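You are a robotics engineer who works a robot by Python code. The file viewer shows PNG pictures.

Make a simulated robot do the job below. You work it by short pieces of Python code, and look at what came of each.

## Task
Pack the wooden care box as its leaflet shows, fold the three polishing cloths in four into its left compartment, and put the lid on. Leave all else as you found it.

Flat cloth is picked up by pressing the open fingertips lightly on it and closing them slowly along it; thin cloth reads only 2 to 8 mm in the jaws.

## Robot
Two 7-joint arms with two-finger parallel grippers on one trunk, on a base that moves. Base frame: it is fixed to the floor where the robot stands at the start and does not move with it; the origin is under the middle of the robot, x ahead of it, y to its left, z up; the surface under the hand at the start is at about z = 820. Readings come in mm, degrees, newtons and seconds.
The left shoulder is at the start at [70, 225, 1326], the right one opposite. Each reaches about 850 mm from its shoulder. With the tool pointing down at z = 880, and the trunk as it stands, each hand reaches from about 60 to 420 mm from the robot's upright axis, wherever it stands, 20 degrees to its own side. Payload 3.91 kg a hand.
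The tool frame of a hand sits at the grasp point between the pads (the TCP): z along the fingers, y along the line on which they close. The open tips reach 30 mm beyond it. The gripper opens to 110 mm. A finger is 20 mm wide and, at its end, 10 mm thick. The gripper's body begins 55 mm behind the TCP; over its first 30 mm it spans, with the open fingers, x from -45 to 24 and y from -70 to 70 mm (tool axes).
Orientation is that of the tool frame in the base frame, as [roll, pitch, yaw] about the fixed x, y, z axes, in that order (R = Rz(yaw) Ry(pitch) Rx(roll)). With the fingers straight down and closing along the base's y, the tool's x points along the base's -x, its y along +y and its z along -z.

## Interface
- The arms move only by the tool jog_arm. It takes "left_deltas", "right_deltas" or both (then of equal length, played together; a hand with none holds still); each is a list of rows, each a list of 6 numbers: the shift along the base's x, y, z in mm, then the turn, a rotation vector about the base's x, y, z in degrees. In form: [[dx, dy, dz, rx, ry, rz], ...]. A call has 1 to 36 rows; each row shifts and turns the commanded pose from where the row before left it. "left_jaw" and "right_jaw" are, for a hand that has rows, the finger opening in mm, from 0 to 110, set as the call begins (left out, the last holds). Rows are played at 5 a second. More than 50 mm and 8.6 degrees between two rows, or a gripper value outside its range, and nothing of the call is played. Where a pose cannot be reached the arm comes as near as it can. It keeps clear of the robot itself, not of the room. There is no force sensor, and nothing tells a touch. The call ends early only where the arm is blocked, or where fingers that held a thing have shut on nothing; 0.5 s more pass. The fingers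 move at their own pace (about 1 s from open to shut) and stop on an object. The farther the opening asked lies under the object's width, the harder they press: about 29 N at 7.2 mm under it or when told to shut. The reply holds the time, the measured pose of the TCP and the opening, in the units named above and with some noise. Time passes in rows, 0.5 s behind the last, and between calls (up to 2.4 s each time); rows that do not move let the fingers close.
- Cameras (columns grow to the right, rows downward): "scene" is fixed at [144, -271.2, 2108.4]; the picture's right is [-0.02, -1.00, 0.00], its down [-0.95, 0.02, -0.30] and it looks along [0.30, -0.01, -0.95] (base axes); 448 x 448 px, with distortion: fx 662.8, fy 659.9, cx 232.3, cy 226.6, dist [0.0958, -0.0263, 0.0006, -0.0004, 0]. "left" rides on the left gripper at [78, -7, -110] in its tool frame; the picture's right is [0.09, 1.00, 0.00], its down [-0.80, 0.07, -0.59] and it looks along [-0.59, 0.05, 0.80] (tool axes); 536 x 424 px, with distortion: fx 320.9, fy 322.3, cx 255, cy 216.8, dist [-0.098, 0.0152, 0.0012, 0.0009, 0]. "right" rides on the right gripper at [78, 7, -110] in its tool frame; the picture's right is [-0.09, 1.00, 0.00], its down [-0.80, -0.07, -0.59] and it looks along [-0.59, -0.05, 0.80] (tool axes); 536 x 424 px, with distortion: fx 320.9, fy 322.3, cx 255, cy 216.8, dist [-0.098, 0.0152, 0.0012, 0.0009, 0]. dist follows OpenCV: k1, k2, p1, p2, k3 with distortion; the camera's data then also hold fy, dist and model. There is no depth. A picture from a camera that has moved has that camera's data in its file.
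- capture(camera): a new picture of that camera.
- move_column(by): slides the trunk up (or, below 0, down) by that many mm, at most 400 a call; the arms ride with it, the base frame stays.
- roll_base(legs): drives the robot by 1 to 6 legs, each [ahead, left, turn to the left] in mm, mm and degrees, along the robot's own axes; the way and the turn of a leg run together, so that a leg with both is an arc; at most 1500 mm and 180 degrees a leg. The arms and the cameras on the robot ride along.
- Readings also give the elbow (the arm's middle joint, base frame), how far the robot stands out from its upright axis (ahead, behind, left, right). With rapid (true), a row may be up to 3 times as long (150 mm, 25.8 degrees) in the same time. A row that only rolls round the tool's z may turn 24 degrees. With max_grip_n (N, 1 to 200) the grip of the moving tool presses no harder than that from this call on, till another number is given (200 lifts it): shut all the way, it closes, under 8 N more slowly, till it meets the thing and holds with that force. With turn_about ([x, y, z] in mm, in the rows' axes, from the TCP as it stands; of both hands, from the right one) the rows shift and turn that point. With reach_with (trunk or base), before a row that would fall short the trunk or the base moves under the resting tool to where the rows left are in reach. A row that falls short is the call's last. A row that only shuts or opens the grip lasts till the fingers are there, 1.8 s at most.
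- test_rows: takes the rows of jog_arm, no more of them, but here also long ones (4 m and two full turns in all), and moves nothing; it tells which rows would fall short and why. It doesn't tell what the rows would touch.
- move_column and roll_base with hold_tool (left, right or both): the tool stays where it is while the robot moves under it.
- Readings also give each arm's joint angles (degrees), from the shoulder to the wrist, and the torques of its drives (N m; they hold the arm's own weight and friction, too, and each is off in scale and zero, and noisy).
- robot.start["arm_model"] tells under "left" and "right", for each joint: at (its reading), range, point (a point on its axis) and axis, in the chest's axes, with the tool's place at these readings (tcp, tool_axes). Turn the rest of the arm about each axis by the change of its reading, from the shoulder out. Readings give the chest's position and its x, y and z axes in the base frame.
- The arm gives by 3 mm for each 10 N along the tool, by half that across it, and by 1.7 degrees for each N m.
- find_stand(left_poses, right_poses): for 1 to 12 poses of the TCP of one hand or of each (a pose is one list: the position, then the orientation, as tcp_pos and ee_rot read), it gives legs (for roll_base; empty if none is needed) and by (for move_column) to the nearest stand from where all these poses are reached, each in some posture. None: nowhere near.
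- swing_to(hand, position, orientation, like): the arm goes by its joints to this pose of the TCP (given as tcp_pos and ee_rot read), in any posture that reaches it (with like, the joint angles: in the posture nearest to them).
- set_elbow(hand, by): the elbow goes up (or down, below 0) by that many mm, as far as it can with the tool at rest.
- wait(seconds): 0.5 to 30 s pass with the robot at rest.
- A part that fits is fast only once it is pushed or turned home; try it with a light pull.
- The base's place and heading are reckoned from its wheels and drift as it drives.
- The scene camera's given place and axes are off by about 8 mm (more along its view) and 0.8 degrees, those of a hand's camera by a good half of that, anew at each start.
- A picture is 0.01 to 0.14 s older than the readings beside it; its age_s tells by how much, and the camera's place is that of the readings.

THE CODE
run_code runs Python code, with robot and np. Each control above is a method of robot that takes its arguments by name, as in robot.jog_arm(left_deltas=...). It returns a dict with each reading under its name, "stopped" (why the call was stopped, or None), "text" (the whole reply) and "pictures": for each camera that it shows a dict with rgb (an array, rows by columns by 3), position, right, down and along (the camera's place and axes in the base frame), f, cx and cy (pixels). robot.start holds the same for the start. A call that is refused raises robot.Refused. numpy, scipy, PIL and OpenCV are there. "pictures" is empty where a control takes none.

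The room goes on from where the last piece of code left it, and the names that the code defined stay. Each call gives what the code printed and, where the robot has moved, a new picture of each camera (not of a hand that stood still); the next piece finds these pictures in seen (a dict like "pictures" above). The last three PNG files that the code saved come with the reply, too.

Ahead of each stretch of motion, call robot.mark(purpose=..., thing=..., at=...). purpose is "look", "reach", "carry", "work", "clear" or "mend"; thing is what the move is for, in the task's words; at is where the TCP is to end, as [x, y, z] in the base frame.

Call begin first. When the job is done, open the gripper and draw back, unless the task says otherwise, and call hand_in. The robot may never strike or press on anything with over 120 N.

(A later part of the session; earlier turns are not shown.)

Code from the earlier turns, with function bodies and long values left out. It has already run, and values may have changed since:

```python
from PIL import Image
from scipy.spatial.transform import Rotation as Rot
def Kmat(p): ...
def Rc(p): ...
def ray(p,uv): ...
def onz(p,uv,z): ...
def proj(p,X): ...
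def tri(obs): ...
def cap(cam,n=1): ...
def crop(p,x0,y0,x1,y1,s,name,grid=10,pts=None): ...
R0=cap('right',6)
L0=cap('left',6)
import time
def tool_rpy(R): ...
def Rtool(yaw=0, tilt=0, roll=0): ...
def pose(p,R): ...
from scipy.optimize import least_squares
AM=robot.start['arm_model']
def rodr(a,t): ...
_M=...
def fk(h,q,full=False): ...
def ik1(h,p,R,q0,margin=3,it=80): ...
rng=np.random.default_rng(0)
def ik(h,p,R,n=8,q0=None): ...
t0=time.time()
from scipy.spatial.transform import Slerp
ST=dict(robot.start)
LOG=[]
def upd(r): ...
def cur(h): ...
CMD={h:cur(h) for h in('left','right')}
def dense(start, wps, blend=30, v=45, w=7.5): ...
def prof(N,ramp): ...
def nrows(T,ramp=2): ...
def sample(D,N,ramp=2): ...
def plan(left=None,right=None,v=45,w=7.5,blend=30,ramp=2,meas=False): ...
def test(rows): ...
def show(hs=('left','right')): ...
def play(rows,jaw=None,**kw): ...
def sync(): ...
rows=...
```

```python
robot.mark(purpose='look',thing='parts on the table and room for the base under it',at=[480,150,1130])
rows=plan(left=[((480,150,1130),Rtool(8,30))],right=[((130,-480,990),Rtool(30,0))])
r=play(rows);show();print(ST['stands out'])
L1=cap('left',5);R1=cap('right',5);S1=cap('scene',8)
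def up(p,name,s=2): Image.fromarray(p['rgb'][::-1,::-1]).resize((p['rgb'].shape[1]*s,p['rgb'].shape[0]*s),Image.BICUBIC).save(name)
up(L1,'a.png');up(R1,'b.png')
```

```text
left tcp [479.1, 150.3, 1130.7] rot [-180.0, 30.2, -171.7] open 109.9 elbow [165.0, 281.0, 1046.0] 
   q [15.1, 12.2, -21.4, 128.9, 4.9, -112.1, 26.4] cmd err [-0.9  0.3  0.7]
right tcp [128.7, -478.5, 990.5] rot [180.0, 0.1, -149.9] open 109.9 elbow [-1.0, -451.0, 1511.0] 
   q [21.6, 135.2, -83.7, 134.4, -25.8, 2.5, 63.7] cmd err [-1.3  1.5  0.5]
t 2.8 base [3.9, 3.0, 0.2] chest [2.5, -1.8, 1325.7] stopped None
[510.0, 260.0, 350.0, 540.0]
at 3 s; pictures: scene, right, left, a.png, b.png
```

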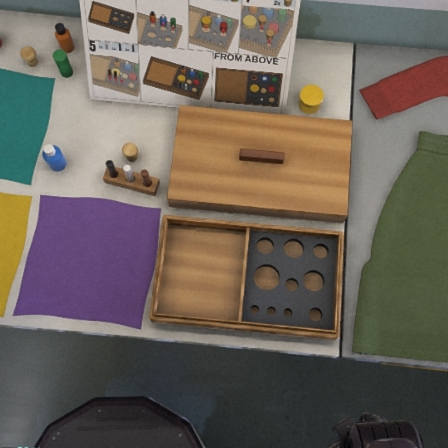

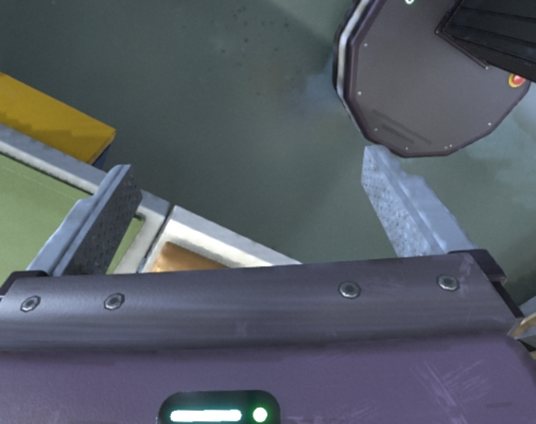

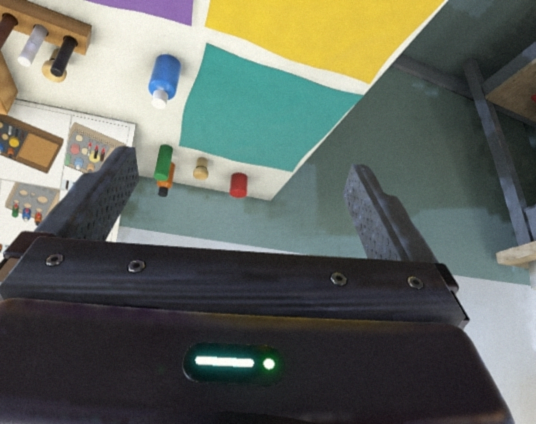

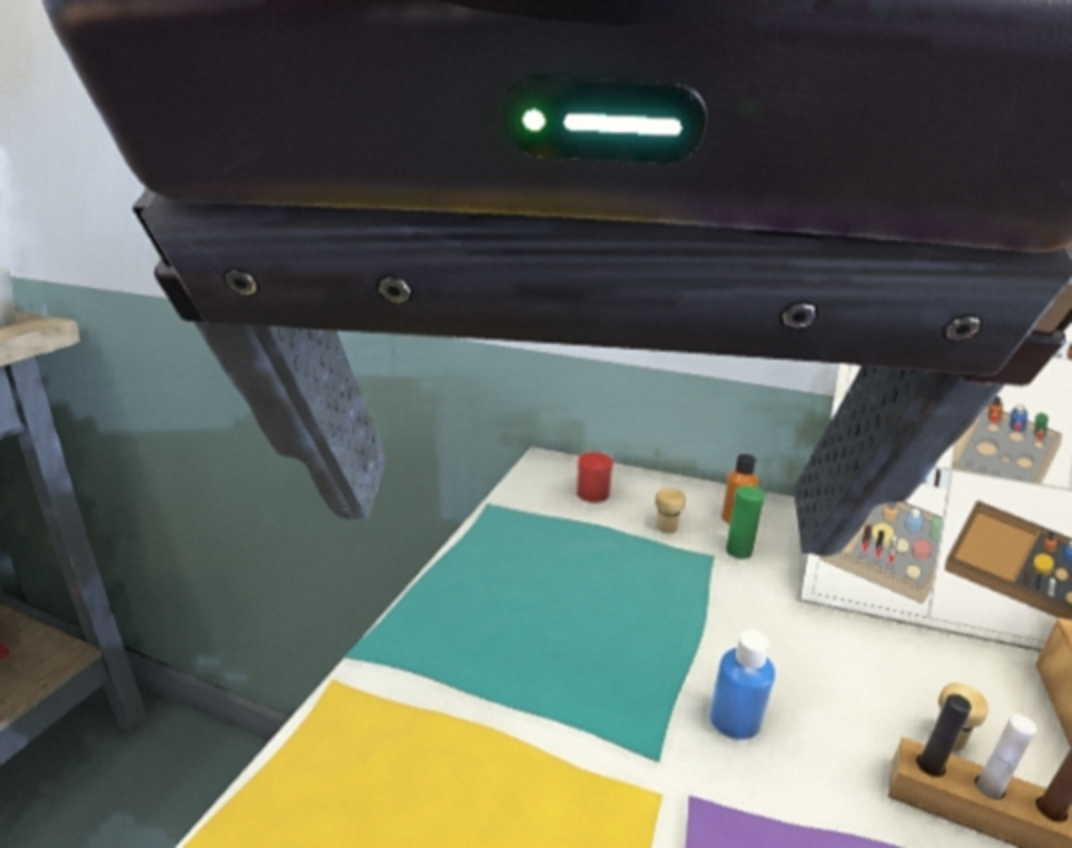

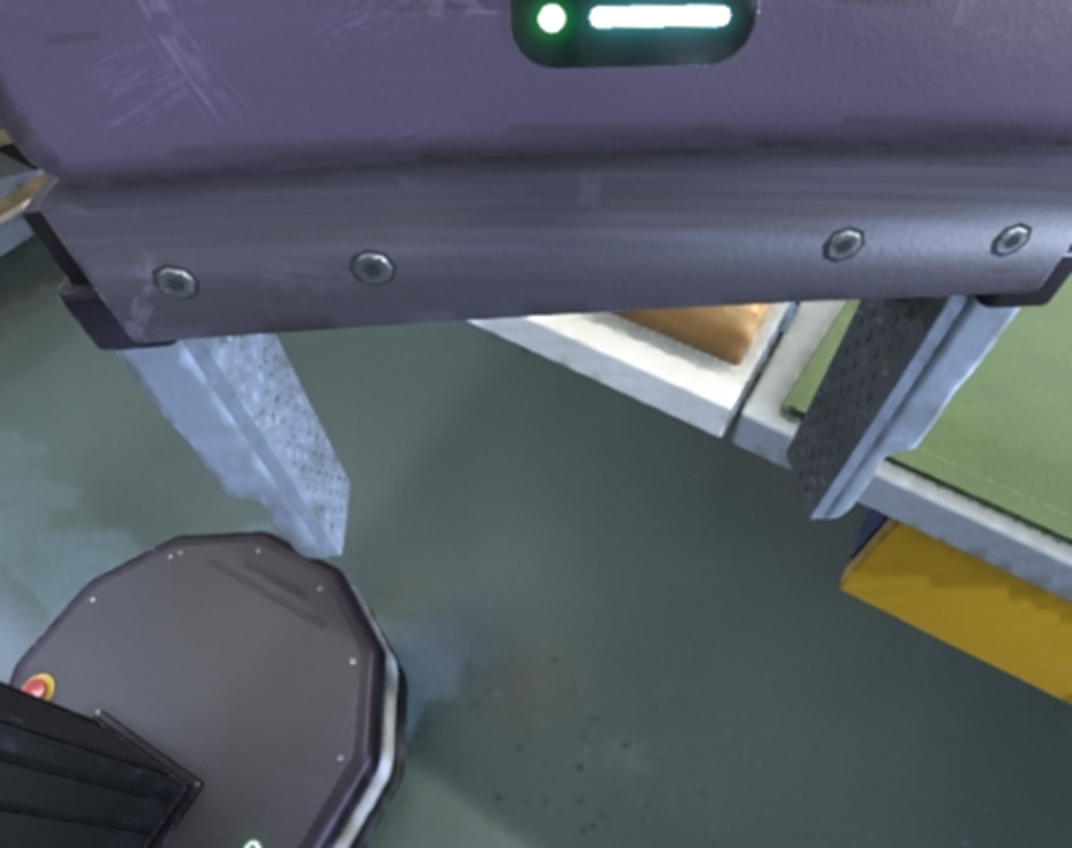

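```python
def fl(u,v): return (535-(u-.5)/2,423-(v-.5)/2)
X,e=tri([(S1,(99.5,411)),(R1,fl(258,551))]);print('screw',X,e)
X2,e=tri([(S1,(143.5,411.5)),(R1,fl(319,589))]);print('screw',X2,e)
zb=X[2]
for k,v in {'col FR':(200,785),'col FL':(103,712),'col RR':(150,845)}.items(): print(k,onz(R1,fl(*v),zb))
for z in (300,500,600,700,780): print('yellow corner',z,onz(R1,fl(842,585),z),onz(R1,fl(1070,700),z))
print('yellow tri',tri([(S1,(386,364)),(R1,fl(842,585))]))
print('table corner',tri([(S1,(340.3,354.5)),(R1,fl(727,408))]))
print('under edge',onz(R1,fl(723,436),790))
for k,v in {'tbl back L':(531,448),'tbl left':(178,847),'red':(594,492),'teal FL':(349,657),'teal BL':(488,505),'teal BR':(713,556),'teal FR':(660,758),'yel BL':(335,682),'yel BR':(661,795),'pur BL':(690,797)}.items(): print(k,onz(L1,fl(*v),820))
print('bench leg',onz(L1,fl(130,725),0))
for nm,a,b in [('teal BR',(54.5,77.5),(713,556)),('teal FR',(31,184),(660,758)),('yel BR',(32,196),(661,795)),('pur BL',(40,194),(690,797)),('leaf',(89.5,98),(803,600)),('blue cap',(48.3,148.3),(753,639)),('green top',(59.3,54),(748,493)),('orange top',(58.7,26),(746,460)),('blk',(108.5,162.5),(959,703)),('wht',(126,167.5),(1022,723))]:
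    print(nm,*tri([(S1,a),(L1,fl(*b))]))
crop(S1,0,180,180,345,6,'a.png');crop(S1,230,210,360,370,7,'b.png')
```

```text
screw [228.8  95.1 181.6] [array([ 0.2, -0.7]), array([ 0.5, -0.4])]
screw [224.5 -24.7 168.6] [array([ 0.2, -0.5]), array([ 0.3, -0.3])]
col FR [-70.  -51.4 181.6]
col FL [-65.7 137.3 181.6]
col RR [-156.   -40.2  181.6]
yellow corner 300 [ 497.4 -718.1  300. ] [  461.8 -1023.3   300. ]
yellow corner 500 [ 387.6 -666.4  500. ] [ 360.9 -895.4  500. ]
yellow corner 600 [ 332.7 -640.6  600. ] [ 310.5 -831.4  600. ]
yellow corner 700 [ 277.8 -614.7  700. ] [ 260.  -767.4  700. ]
yellow corner 780 [ 233.8 -594.1  780. ] [ 219.6 -716.2  780. ]
yellow tri (array([ 290.8, -609.7,  675.1]), [array([5.5, 0.2]), array([8. , 2.7])])
table corner (array([ 300.3, -494.2,  800. ]), [array([ 5.5, -1.6]), array([9.5, 0.3])])
under edge [ 291.9 -508.   790. ]
tbl back L [1066.7  305.9  820. ]
tbl left [518.5 366.1 820. ]
red [981.8 209.8 820. ]
teal FL [681.5 346.4 820. ]
teal BL [921.3 314.7 820. ]
teal BR [893.9  76.4 820. ]
teal FR [653.8 108.  820. ]
yel BL [656.2 343.8 820. ]
yel BR [626.8 105.  820. ]
pur BL [629.5  87.1 820. ]
bench leg [1073. 1197.    0.]
teal BR [888.3  87.4 832.9] [array([5.3, 3.4]), array([4.8, 4.7])]
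teal FR [633.1 116.2 857.3] [array([3.8, 3.5]), array([4.6, 7.6])]
yel BR [606.7 112.7 859.6] [array([3.3, 3.4]), array([4.2, 7.9])]
pur BL [609.5  96.9 860.3] [array([3.5, 3.8]), array([4.4, 8.7])]
leaf [832.   10.2 841.8] [array([4.7, 4.1]), array([5. , 5.9])]
blue cap [685.5  70.1 914.1] [array([4.2, 3.3]), array([5.3, 6.5])]
green top [907.5  63.4 894.5] [array([5.2, 3.2]), array([4.8, 4.3])]
orange top [970.3  64.9 898.6] [array([6.1, 3.5]), array([5.1, 4.4])]
blk [652.  -44.9 919.1] [array([2.4, 3.3]), array([4.4, 6.4])]
wht [642.5 -77.5 918.7] [array([1.8, 2.7]), array([3.7, 5.4])]
at 3 s; pictures: a.png, b.png
```

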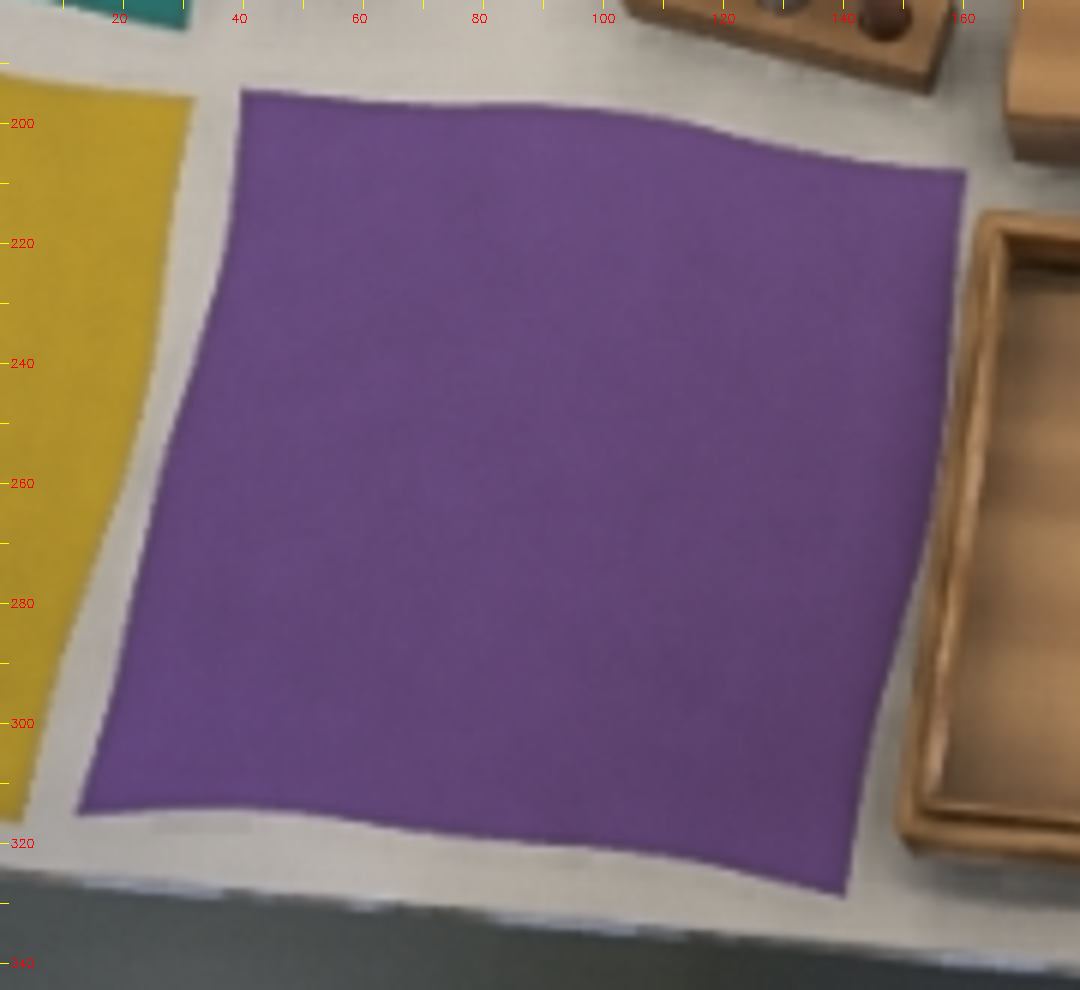

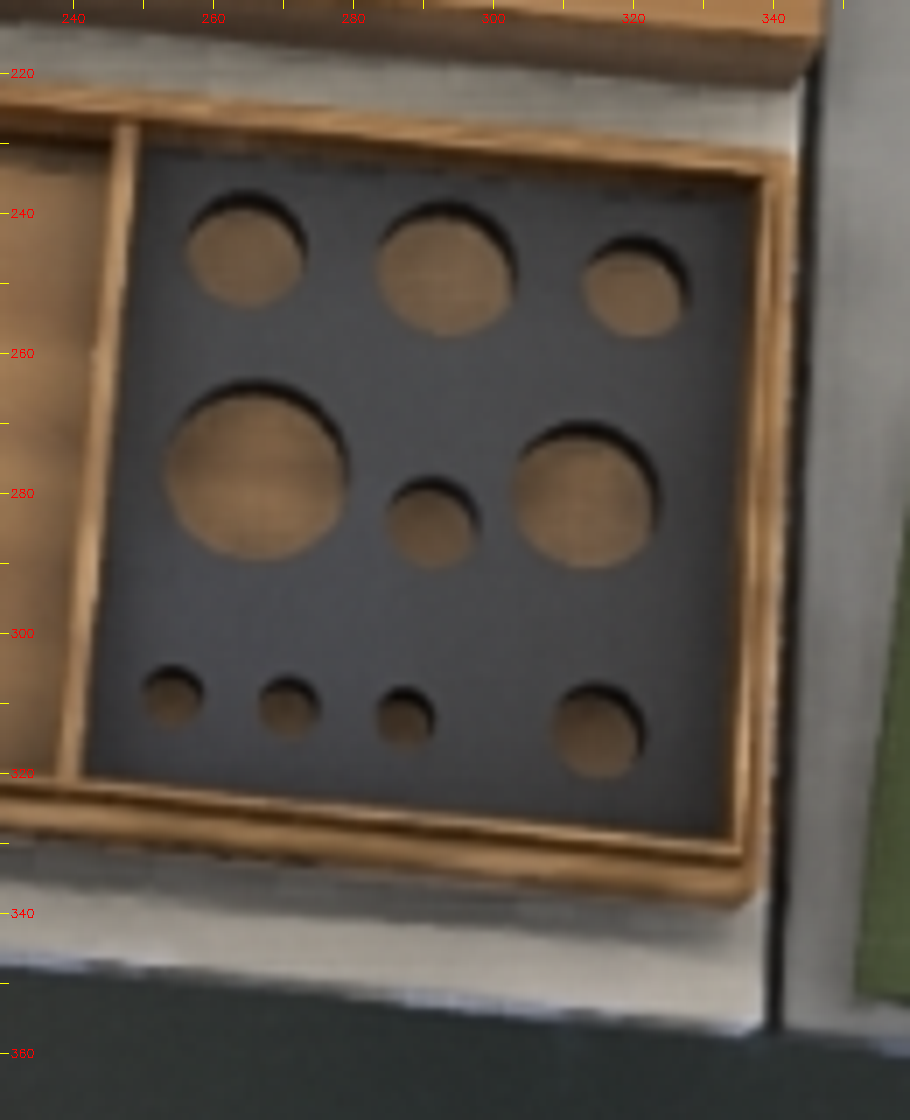

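```python
def tag(p,h,st=None):
    st=st or ST
    p['hand']=h;p['tcp']=np.array(st[h+'_tcp_pos'],float);p['Rt']=Rot.from_euler('xyz',st[h+'_ee_rot'],degrees=True).as_matrix();p['open']=st[h+'_opening'];return p
tag(R0,'right',robot.start);tag(L0,'left',robot.start);tag(R1,'right');tag(L1,'left')
for p in (R0,R1,L0,L1):
    print(p['Rt'].T@(p['position']-p['tcp']));print(np.round(p['Rt'].T@Rc(p),4).tolist())
def tp(p,X): return proj(p,np.array(X,float)@p['Rt'].T+p['tcp'])
F=[[x,y,z] for y in(-55,55) for x in(-10,10) for z in (30,0,-30)]
print(tp(R1,F));print(tp(L0,F))
crop(R1,90,150,170,240,10,'a.png',pts=tp(R1,F));crop(R1,340,130,440,240,9,'b.png',pts=tp(R1,F))
print('leg floor px',proj(R1,[[400,330,0],[400,330,300],[700,-100,0],[1000,-100,0],[600,150,0],[560,300,180]]))
r=robot.capture(camera='right');print(r.keys());print(r['text'])
```

```text
[  77.5    7.2 -109.8]
[[-0.0877, -0.8009, -0.5924], [0.9962, -0.0706, -0.0521], [-0.0002, -0.5947, 0.804]]
[  77.4    6.9 -109.7]
[[-0.0887, -0.8006, -0.5925], [0.996, -0.0714, -0.0524], [-0.0004, -0.5948, 0.8038]]
[  78.3   -7.2 -109.3]
[[0.0882, -0.8004, -0.593], [0.9961, 0.0706, 0.0529], [-0.0003, -0.5953, 0.8035]]
[  78.6   -6.9 -109.6]
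[[0.0869, -0.8008, -0.5925], [0.9962, 0.0703, 0.0513], [0.0005, -0.5948, 0.804]]
[[152.6 200.2]
 [135.8 237.1]
 [113.2 288.1]
 [141.7 166.4]
 [121.3 200.3]
 [ 92.8 248.9]
 [364.  184.2]
 [382.8 219.8]
 [408.7 269.9]
 [368.4 147.9]
 [390.  179.7]
 [420.9 226.5]]
[[146.5 186.1]
 [127.9 222. ]
 [102.5 272.5]
 [142.2 150.1]
 [120.8 182.3]
 [ 90.3 229.5]
 [357.7 201.9]
 [374.6 239. ]
 [397.3 290.4]
 [368.6 168.2]
 [389.1 202.4]
 [417.8 251.6]]
leg floor px [[406.4 186.9]
 [439.7 234.1]
 [279.2 204.9]
 [249.4 253.2]
 [342.7 208. ]
 [390.7 240.8]]
dict_keys(['stopped', 'text', 'taken', 'pictures'])
taken
at 3 s; pictures: a.png, b.png
```

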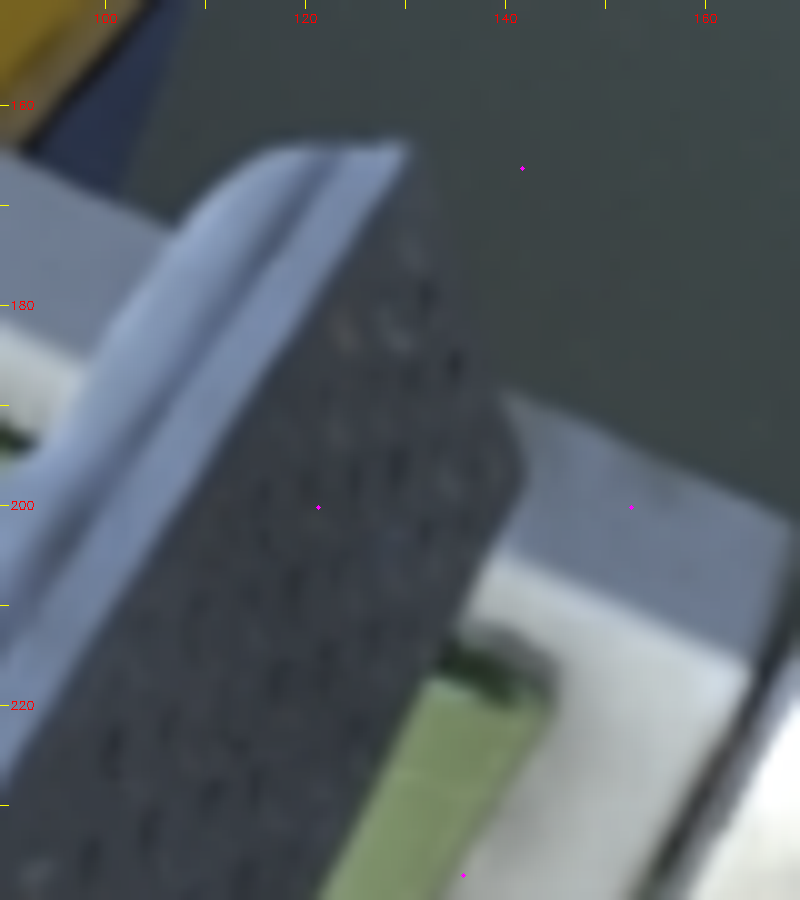

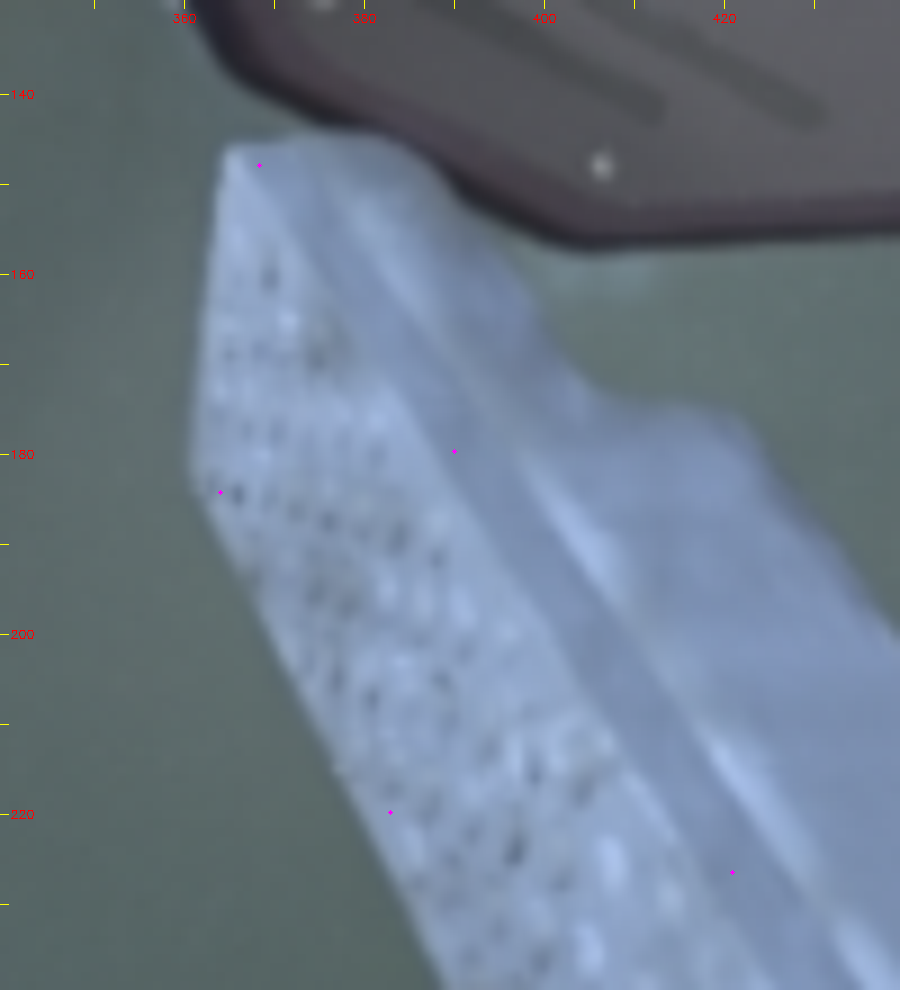

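```python
from scipy.ndimage import map_coordinates, gaussian_filter
HN=['orange','blue','green','yellow','knob1','red','brown','black','white','knob2']
Hs={'orange':(264.6,245),'blue':(293.2,248),'green':(320.4,250.4),'yellow':(266.2,276.7),'knob1':(291.4,284.2),'red':(313.3,280.2),'brown':(254.2,309.1),'black':(270.8,310.5),'white':(287.4,312.2),'knob2':(315,314)}
HR={'orange':16.6,'blue':19.6,'green':14.6,'yellow':25.2,'knob1':13,'red':20.2,'brown':8.4,'black':8.4,'white':8.4,'knob2':13}
def samp(img,uv):
    return np.stack([map_coordinates(img[...,c].astype(float),[uv[...,1],uv[...,0]],order=1,mode='nearest') for c in range(3)],-1)
def circfit(P,r0=None,c0=None):
    c0=P.mean(0) if c0 is None else c0
    f=lambda x: np.r_[np.linalg.norm(P-x[:2],axis=1)-x[2], [] if r0 is None else [(x[2]-r0)*3]]
    s=least_squares(f,[c0[0],c0[1],r0 or np.linalg.norm(P-c0,axis=1).mean()],loss='cauchy',f_scale=.3)
    return s.x,f(s.x)[:len(P)]
def holefit(p,c,r,win=4,mask=None,fixr=False,n=72):
    c=np.array(c,float);r0=r;img=p['rgb']
    for it in range(3):
        a=np.linspace(0,2*np.pi,n,endpoint=False);t=np.linspace(win,-win,41)
        X=np.stack([c[0]+np.cos(a)[:,None]*(r+t),c[1]+np.sin(a)[:,None]*(r+t),np.full((n,41),c[2])],-1)
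        uv=proj(p,X.reshape(-1,3)).reshape(n,41,2);I=samp(img,uv)
        foam=np.median(I[:,:4].reshape(-1,3),0);P=[];U=[]
        for i in range(n):
            if uv[i].min()<2 or uv[i,:,0].max()>img.shape[1]-3 or uv[i,:,1].max()>img.shape[0]-3: continue
            if mask is not None and mask[uv[i,:,1].astype(int),uv[i,:,0].astype(int)].any(): continue
            f0=I[i,:3].mean(0)
            if np.linalg.norm(f0-foam)>25: continue
            d=np.linalg.norm(I[i]-f0,axis=1);g=np.gradient(d)
            ks=[k for k in range(2,39) if g[k]>=g[k-1] and g[k]>g[k+1] and g[k]>.35*g.max() and d[min(k+5,40)]>14]
            if not ks: continue
            k=ks[0];o=.5*(g[k-1]-g[k+1])/(g[k-1]-2*g[k]+g[k+1]);tt=np.interp(k+o,np.arange(41),t)
            P.append([c[0]+np.cos(a[i])*(r+tt),c[1]+np.sin(a[i])*(r+tt)])
        if len(P)<n*.3: return None
        P=np.array(P);x,res=circfit(P,r0 if fixr else None,c[:2]);c[:2]=x[:2];r=x[2];win=max(win*.7,3)
    return dict(c=c,r=r,uv=proj(p,c),n=int((abs(res)<.6).sum()),pts=proj(p,np.c_[P,np.full(len(P),c[2])]))
allp=[];HS={}
for k in HN:
    f=holefit(S1,onz(S1,Hs[k],848),HR[k],win=5);HS[k]=f;allp.append(f['pts']);print(k,f['c'],round(f['r'],1),f['uv'],f['n'])
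Hr={'knob2':(303,96),'white':(354,96.3),'black':(383.7,97.7),'brown':(413,99.4),'red':(303,153.5),'knob1':(341,145.5),'green':(289,199),'blue':(331.5,200)}
HR0={};allq=[]
for k in Hr:
    f=holefit(R0,onz(R0,Hr[k],848),HR[k]);HR0[k]=f;allq.append(f['pts']);print(k,f['c'],round(f['r'],1),f['uv'],f['n'])
crop(L1,100,130,160,200,12,'a.png');crop(L1,330,150,390,220,12,'b.png')
crop(R0,260,60,440,230,6,'c.png',pts=np.vstack(allq))
```

```text
orange [ 507.7 -341.4  848. ] 16.9 [264.8 244.9] 58
blue [ 501.2 -397.7  848. ] 19.7 [293.4 247.7] 50
green [ 495.1 -450.9  848. ] 14.8 [320.6 250.2] 47
yellow [ 443.3 -342.3  848. ] 25.7 [266.3 276.6] 51
knob1 [ 427.9 -390.7  848. ] 12.7 [291.5 283.9] 47
red [ 435.  -433.3  848. ] 20.7 [313.3 280. ] 47
brown [ 380.7 -317.5  848. ] 7.6 [254.5 308.5] 53
black [ 376.8 -348.9  848. ] 8.1 [270.9 310.3] 48
white [ 373.5 -380.2  848. ] 7.8 [287.3 311.8] 43
knob2 [ 369.1 -432.8  848. ] 12.9 [315.  313.7] 47
knob2 [ 364.3 -460.3  848. ] 12.9 [303.2  96.7] 64
white [ 368.2 -407.1  848. ] 8.3 [354.1  96.7] 65
black [ 371.8 -375.2  848. ] 8.3 [383.9  98.2] 63
brown [ 375.4 -343.2  848. ] 8.3 [413.1  99.8] 62
red [ 430.5 -460.6  848. ] 20.8 [303.3 154.8] 62
knob1 [ 423.2 -417.4  848. ] 12.9 [341.3 146.2] 64
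green [ 490.3 -478.5  848. ] 14.8 [289.2 199.5] 60
blue [ 496.4 -424.9  848. ] 19.8 [331.7 200.5] 49
at 3 s; pictures: a.png, b.png, c.png
```

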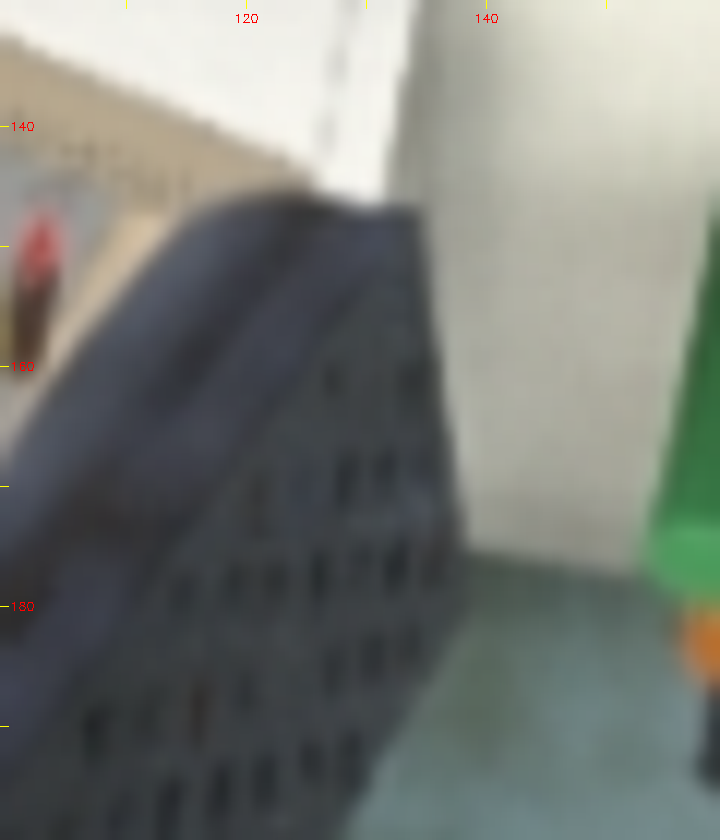

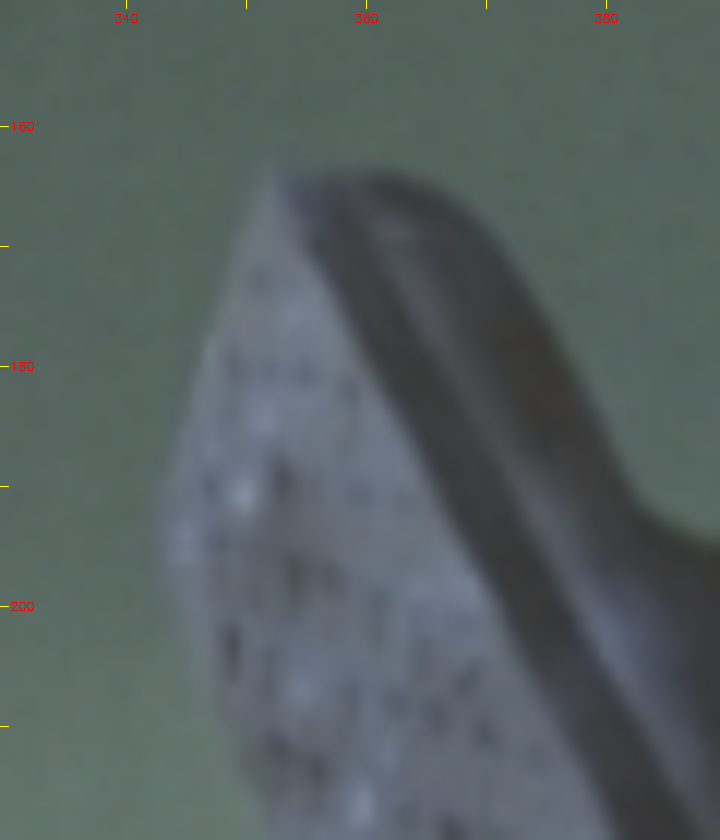

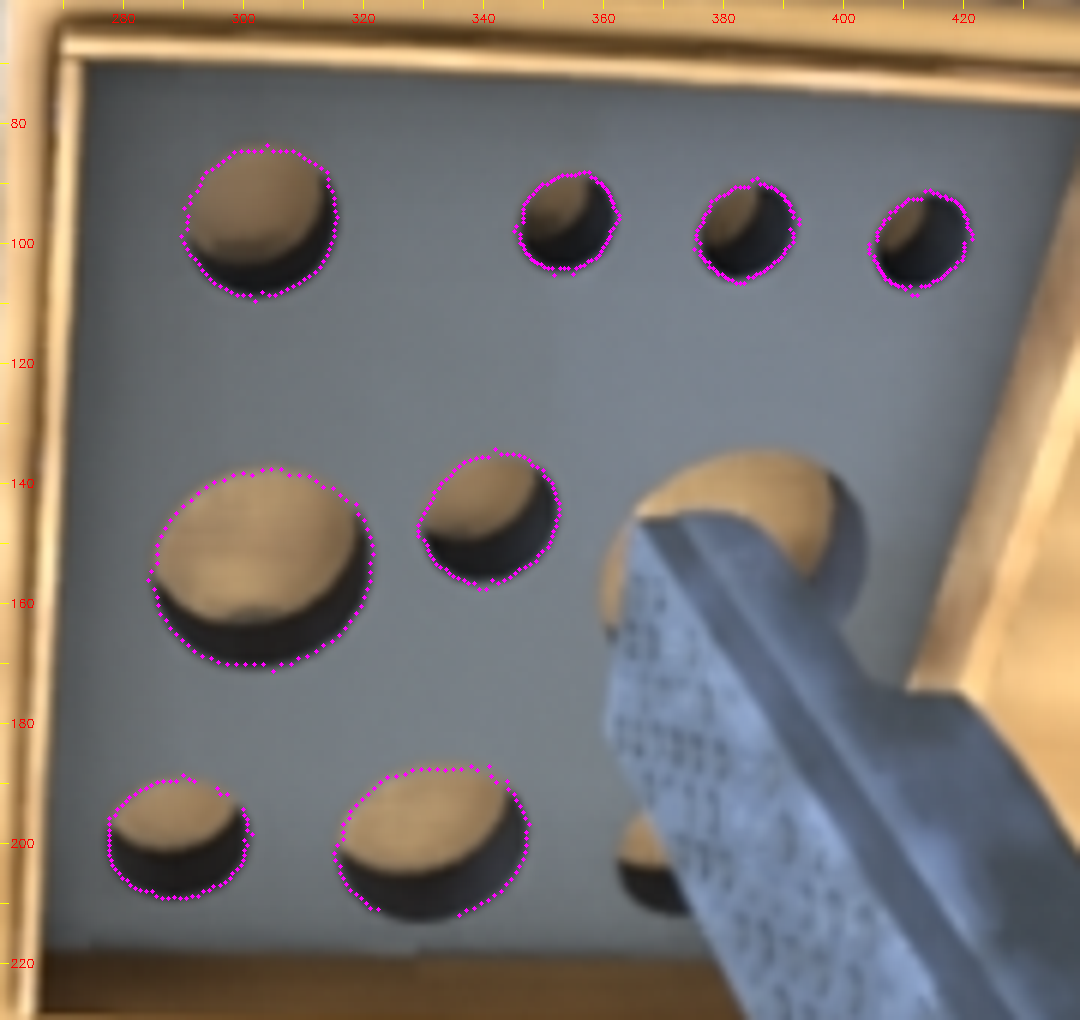

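```python
from scipy.sparse import lil_matrix
def mount(h):
    s=1 if h=='right' else -1
    Rm=np.array([[-0.0882*s,-0.8007,-0.5925],[0.9961,-0.0707*s,-0.0522*s],[0,-0.5949,0.8038]]);U,_,Vt=np.linalg.svd(Rm)
    return np.array([78,7*s,-109.7]),U@Vt
def rv(v): return Rot.from_rotvec(np.radians(v)).as_matrix()
def Rz(a): return rv([0,0,a])
CAL={'scene':np.zeros(6),'left':np.zeros(6),'right':np.zeros(6),'fing':np.array([10,55,30.]),'z_table':np.array([820.]),'z_foam':np.array([848.])}
STAND={0:np.zeros(2)}; SID=0   # stand id -> reckoned base xy (pivot)
PT={}; ZG={}; OBS=[]; FOBS=[]
def drift(s,C=None):
    C=C or CAL
    if s==0: return np.eye(3),np.zeros(3)
    d=C['d%d'%s];R=Rz(d[2]);c=np.r_[STAND[s],0]
    return R,c-R@c+[d[0],d[1],0]
def cal(p,C=None,world=True):
    C=C or CAL;q=dict(p)
    if 'hand' not in p:
        U,_,Vt=np.linalg.svd(Rc(p));R=rv(C['scene'][3:])@U@Vt;o=p['position']+C['scene'][:3]
    else:
        t,Rm=mount(p['hand']);c=C[p['hand']]
        R=p['Rt']@rv(c[3:])@Rm;o=p['tcp']+p['Rt']@(t+c[:3])
        if world:
            Rd,td=drift(p.get('sid',0),C);R=Rd@R;o=Rd@o+td
    q.update(position=o,right=R[:,0],down=R[:,1],along=R[:,2]);return q
def addobs(p,name,uv,s=.6,z=None):
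    if z: ZG[name]=z
    if name not in PT: PT[name]=onz(cal(p),uv,CAL[z][0] if z else 860)
    OBS.append((p,name,np.array(uv,float),s))
def pj(p,X):
    c=(np.atleast_2d(X)-p['position'])@Rc(p);x=c[:,0]/c[:,2];y=c[:,1]/c[:,2];r2=x*x+y*y;k1,k2,p1,p2,_=p['dist'];g=1+k1*r2+k2*r2*r2
    return np.c_[p['f']*(x*g+2*p1*x*y+p2*(r2+2*x*x))+p['cx'],p['fy']*(y*g+p1*(r2+2*y*y)+2*p2*x*y)+p['cy']]
EXTRA=[]
def ba(verbose=True):
    keys=list(CAL);names=sorted({o[1] for o in OBS})
    pics={}
    for i,o in enumerate(OBS): pics.setdefault(id(o[0]),[]).append(i)
    x0=np.concatenate([CAL[k] for k in keys]+[PT[n] for n in names])
    def un(x):
        C={};i=0
        for k in keys: C[k]=x[i:i+len(CAL[k])];i+=len(CAL[k])
        return C,dict(zip(names,x[i:].reshape(-1,3)))
    def f(x,det=False):
        C,P=un(x);r=np.zeros((len(OBS),2))
        for idx in pics.values():
            r[idx]=pj(cal(OBS[idx[0]][0],C),np.array([P[OBS[i][1]] for i in idx]))-np.array([OBS[i][2] for i in idx])
        w,g,zt=C['fing'];fr=[]
        for p,sx,sy,uv in FOBS:
            fr.append(pj(cal(p,C,False),p['tcp']+p['Rt']@[sx*w,sy*(g-55+p['open']/2),zt])[0]-uv)
        if det: return r,np.array(fr)
        o=[(r/np.array([o[3] for o in OBS])[:,None]).ravel(),np.ravel(fr)/.7]
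        o+=[C['scene']/[8,8,12,.6,.6,.6],C['left']/[3,3,3,.4,.4,.4],C['right']/[3,3,3,.4,.4,.4],(C['fing']-[10,55,30])/[.7,.5,.5],(C['z_table']-820)/5]
        o+=[C[k]/[15,15,1.5] for k in keys if k[0]=='d']
        o+=[[(P[n][2]-C[ZG[n]][0])/.3 if n in ZG else (P[n][2]-870)/300 for n in names]]
        for e in EXTRA: o.append(np.ravel(e(C,P)))
        return np.concatenate(o)
    s=least_squares(f,x0,loss='soft_l1',f_scale=2.5,max_nfev=40,x_scale='jac')
    C,P=un(s.x);CAL.update(C);PT.update(P);r,fr=f(s.x,True)
    sd=un(np.sqrt(np.diag(np.linalg.pinv(s.jac.T@s.jac))))[0]
    if verbose:
        for k in keys: print(k,np.round(CAL[k],2).tolist(),'+-',np.round(sd[k],2).tolist())
        print('rms',np.sqrt((r**2).mean()).round(2),'fing',np.round(fr,1).tolist())
        for o,e in zip(OBS,r):
            if np.linalg.norm(e)>2.5*o[3]: print('  big',o[0].get('name'),o[1],e)
for n in('S1','R0','R1','L0','L1'): globals()[n]['name']=n
for k in HN: addobs(S1,'h_'+k,HS[k]['uv'],.3,'z_foam')
for k in HR0: addobs(R0,'h_'+k,HR0[k]['uv'],.4)
for sx,sy,a,b in[(1,-1,(130.3,163.6),(134.3,146.6)),(-1,-1,(142,198),(138.5,179)),(1,1,(364.7,145.8),(352,163.2)),(-1,1,(360.6,183),(342.3,196))]:
    FOBS.append((R1,sx,sy,np.array(a)));FOBS.append((L1,sx,sy,np.array(b)))
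for nm,a,b,z in [('teal BR',(54.5,77.5),(713,556),'z_table'),('teal FR',(31,184.2),(660,758),'z_table'),('yel BR',(32.2,195.7),(661,795),'z_table'),('pur BL',(40,194.2),(690,797),'z_table'),('leaf',(89.5,98),(803,600),None),('blue cap',(48.3,148.3),(753,639),None),('green top',(59.3,54),(748,493),None),('orange top',(58.7,26),(746,460),None),('blk',(108.5,162.5),(959,703),None),('wht',(126,167.5),(1022,723),None)]:
    addobs(S1,nm,a,.6,z);addobs(L1,nm,fl(*b),1)
addobs(S1,'pur FL',(12.7,315.3),.6,'z_table');addobs(L0,'pur FL',(486.5,50.3),1)
addobs(S1,'yel FR',(3.7,316.2),.6,'z_table');addobs(L0,'yel FR',(507.5,51),1)
addobs(S1,'scr1',(99.5,411),1);addobs(R1,'scr1',fl(258,551),1);addobs(S1,'scr2',(143.5,411.5),1);addobs(R1,'scr2',fl(319,589),1)
addobs(S1,'rimFR',(335.1,331.4),.7);addobs(R0,'rimFR',(269.7,65.3),1)
addobs(S1,'rimBRin',(338.3,235.2),.7);addobs(R0,'rimBRin',(265.7,229),1)
addobs(S1,'divF',(239.3,320.6),.7);addobs(R0,'divF',(453.5,78.5),1)
addobs(S1,'rimBLin',(167.3,218.6),.7);addobs(R0,'rimBLin',(517,231),1)
addobs(S1,'lidFR',(347.2,214.7),.7);addobs(R0,'lidFR',(252.5,252.5),1)
addobs(S1,'lidFL',(167,198.3),.7);addobs(R0,'lidFL',(503.5,253.5),1)
ba()
for k,v in PT.items(): print(k,v)
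```

```text
scene [0.69, -2.41, 6.56, -0.96, 0.17, 0.25] +- [5.32, 6.69, 3.16, 0.28, 0.25, 0.14]
left [1.7, 5.54, -7.59, -0.16, 0.1, -0.11] +- [0.98, 1.02, 1.19, 0.3, 0.23, 0.18]
right [-3.16, 3.27, 4.09, 0.1, -0.39, -0.22] +- [0.97, 0.82, 1.25, 0.25, 0.32, 0.15]
fing [9.8, 55.26, 29.93] +- [0.16, 0.42, 0.49]
z_table [819.52] +- [2.0]
z_foam [843.96] +- [2.87]
rms 0.28 fing [[0.2, 0.4], [-0.1, -0.6], [0.0, 0.1], [0.1, 1.2], [0.1, -0.1], [-0.2, 0.1], [-0.2, -0.5], [0.2, -0.5]]
h_orange [ 508.2 -364.1  844. ]
h_blue [ 502.1 -421.2  843.9]
h_green [ 496.3 -475.   843.9]
h_yellow [ 443.3 -365.3  844. ]
h_knob1 [ 428.2 -414.2  844. ]
h_red [ 435.7 -457.4  844. ]
h_brown [ 379.9 -340.4  844. ]
h_black [ 376.4 -372.3  844. ]
h_white [ 373.  -404.1  843.9]
h_knob2 [ 369.3 -457.3  844. ]
teal BR [898.4  82.1 819.5]
teal FR [650.9 114.1 819.5]
yel BR [624.8 110.3 819.5]
pur BL [627.7  93.5 819.5]
leaf [847.1   3.  822.4]
blue cap [697.5  64.3 894.4]
green top [917.2  58.  882.8]
orange top [979.9  60.6 888.8]
blk [663.9 -56.5 900. ]
wht [653.9 -90.6 900.2]
pur FL [376.9 126.4 819.5]
yel FR [375.  143.  819.5]
scr1 [218.2  47.4 260.8]
scr2 [213.4 -68.7 261.4]
rimFR [ 331.9 -490.6  862.3]
rimBRin [ 519.7 -507.1  870.3]
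divF [ 354.6 -310.5  860.7]
rimBLin [ 555.7 -170.5  868.6]
lidFR [ 564.3 -528.2  863.4]
lidFL [ 600.9 -169.   863.9]
at 3 s; pictures: none, as the robot has not moved
```

```python
def plane(p,a,b):
    d=ray(p,[a,b]);n=np.cross(d[0],d[1]);n/=np.linalg.norm(n);return n,n@p['position']
def onpl(p,uv,n,c):
    d=ray(p,uv)[0];return p['position']+d*(c-n@p['position'])/(n@d)
s=cal(S1);l=cal(L1);r1=cal(R1)
n,c=plane(l,fl(803,600),fl(838,365))
A=onpl(s,(89.5,98),n,c);B=onpl(s,(79.3,0),n,c);print(A,B,np.degrees(np.arctan2(B[0]-A[0],B[2]-A[2])))
for k,v in {'leafBR':(285,112),'yel tin base':(309.5,103),'knobB base':(131,156),'knobA base':(32,61),'orange':(67,46),'green':(66,71),'blue':(57,162),'back1':(0,9),'back2':(80,17),'back3':(353,43),'front1':(0,323.5),'front2':(339,355)}.items(): print(k,onz(s,v,819.5))
for k,v in {'tbl back L':(531,448),'tbl left':(178,847),'red':(594,491),'teal FL':(349,657),'teal BL':(488,505),'yel BL':(335,682),'knobA':(668,525)}.items(): print(k,onz(l,fl(*v),819.5))
for k,v in {'col FR':(200,785),'col FL':(103,712),'col RR':(150,845)}.items(): print(k,onz(r1,fl(*v),261))
print('wall/floor',onz(l,fl(150,690),0),onz(l,fl(260,735),0))
print('knobA top',tri([(s,(27.7,52.5)),(l,fl(670,496))]),'knobB top',tri([(s,(129,149.3)),(l,fl(962,700))]))
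crop(L1,140,40,260,210,8,'a.png')
crop(S1,285,70,335,125,14,'b.png')
```

```text
[844.2   2.5 829.3] [ 957.6   -7.1 1007. ] 32.535738340815584
leafBR [ 815.7 -417.6  819.5]
yel tin base [ 837.  -471.6  819.5]
knobB base [713.2 -88.4 819.5]
knobA base [938.7 132.3 819.5]
orange [977.   59.2 819.5]
green [914.9  58.1 819.5]
blue [699.6  64.5 819.5]
back1 [1068.6  210.5  819.5]
back2 [1051.1   34.4  819.5]
back3 [ 985.2 -575.1  819.5]
front1 [361.6 148.9 819.5]
front2 [ 293.1 -502.7  819.5]
tbl back L [1070.3  316.8  819.5]
tbl left [514.1 376.2 819.5]
red [986.9 219.3 819.5]
teal FL [679.9 356.7 819.5]
teal BL [923.1 325.3 819.5]
yel BL [654.1 354.  819.5]
knobA [939.7 131.  819.5]
col FR [-53.9 -88.4 261. ]
col FL [-50.8  83.4 261. ]
col RR [-132.1  -78.8  261. ]
wall/floor [1160.1 1243.7    0. ] [1133.4  923.4    0. ]
knobA top (array([937.4, 132.2, 855.5]), [array([-0.4, -0.2]), array([-0.3, -0.3])]) knobB top (array([713.4, -88.4, 855.4]), [array([-0.3, -0.4]), array([-0.5, -0.7])])
at 3 s; pictures: a.png, b.png
```

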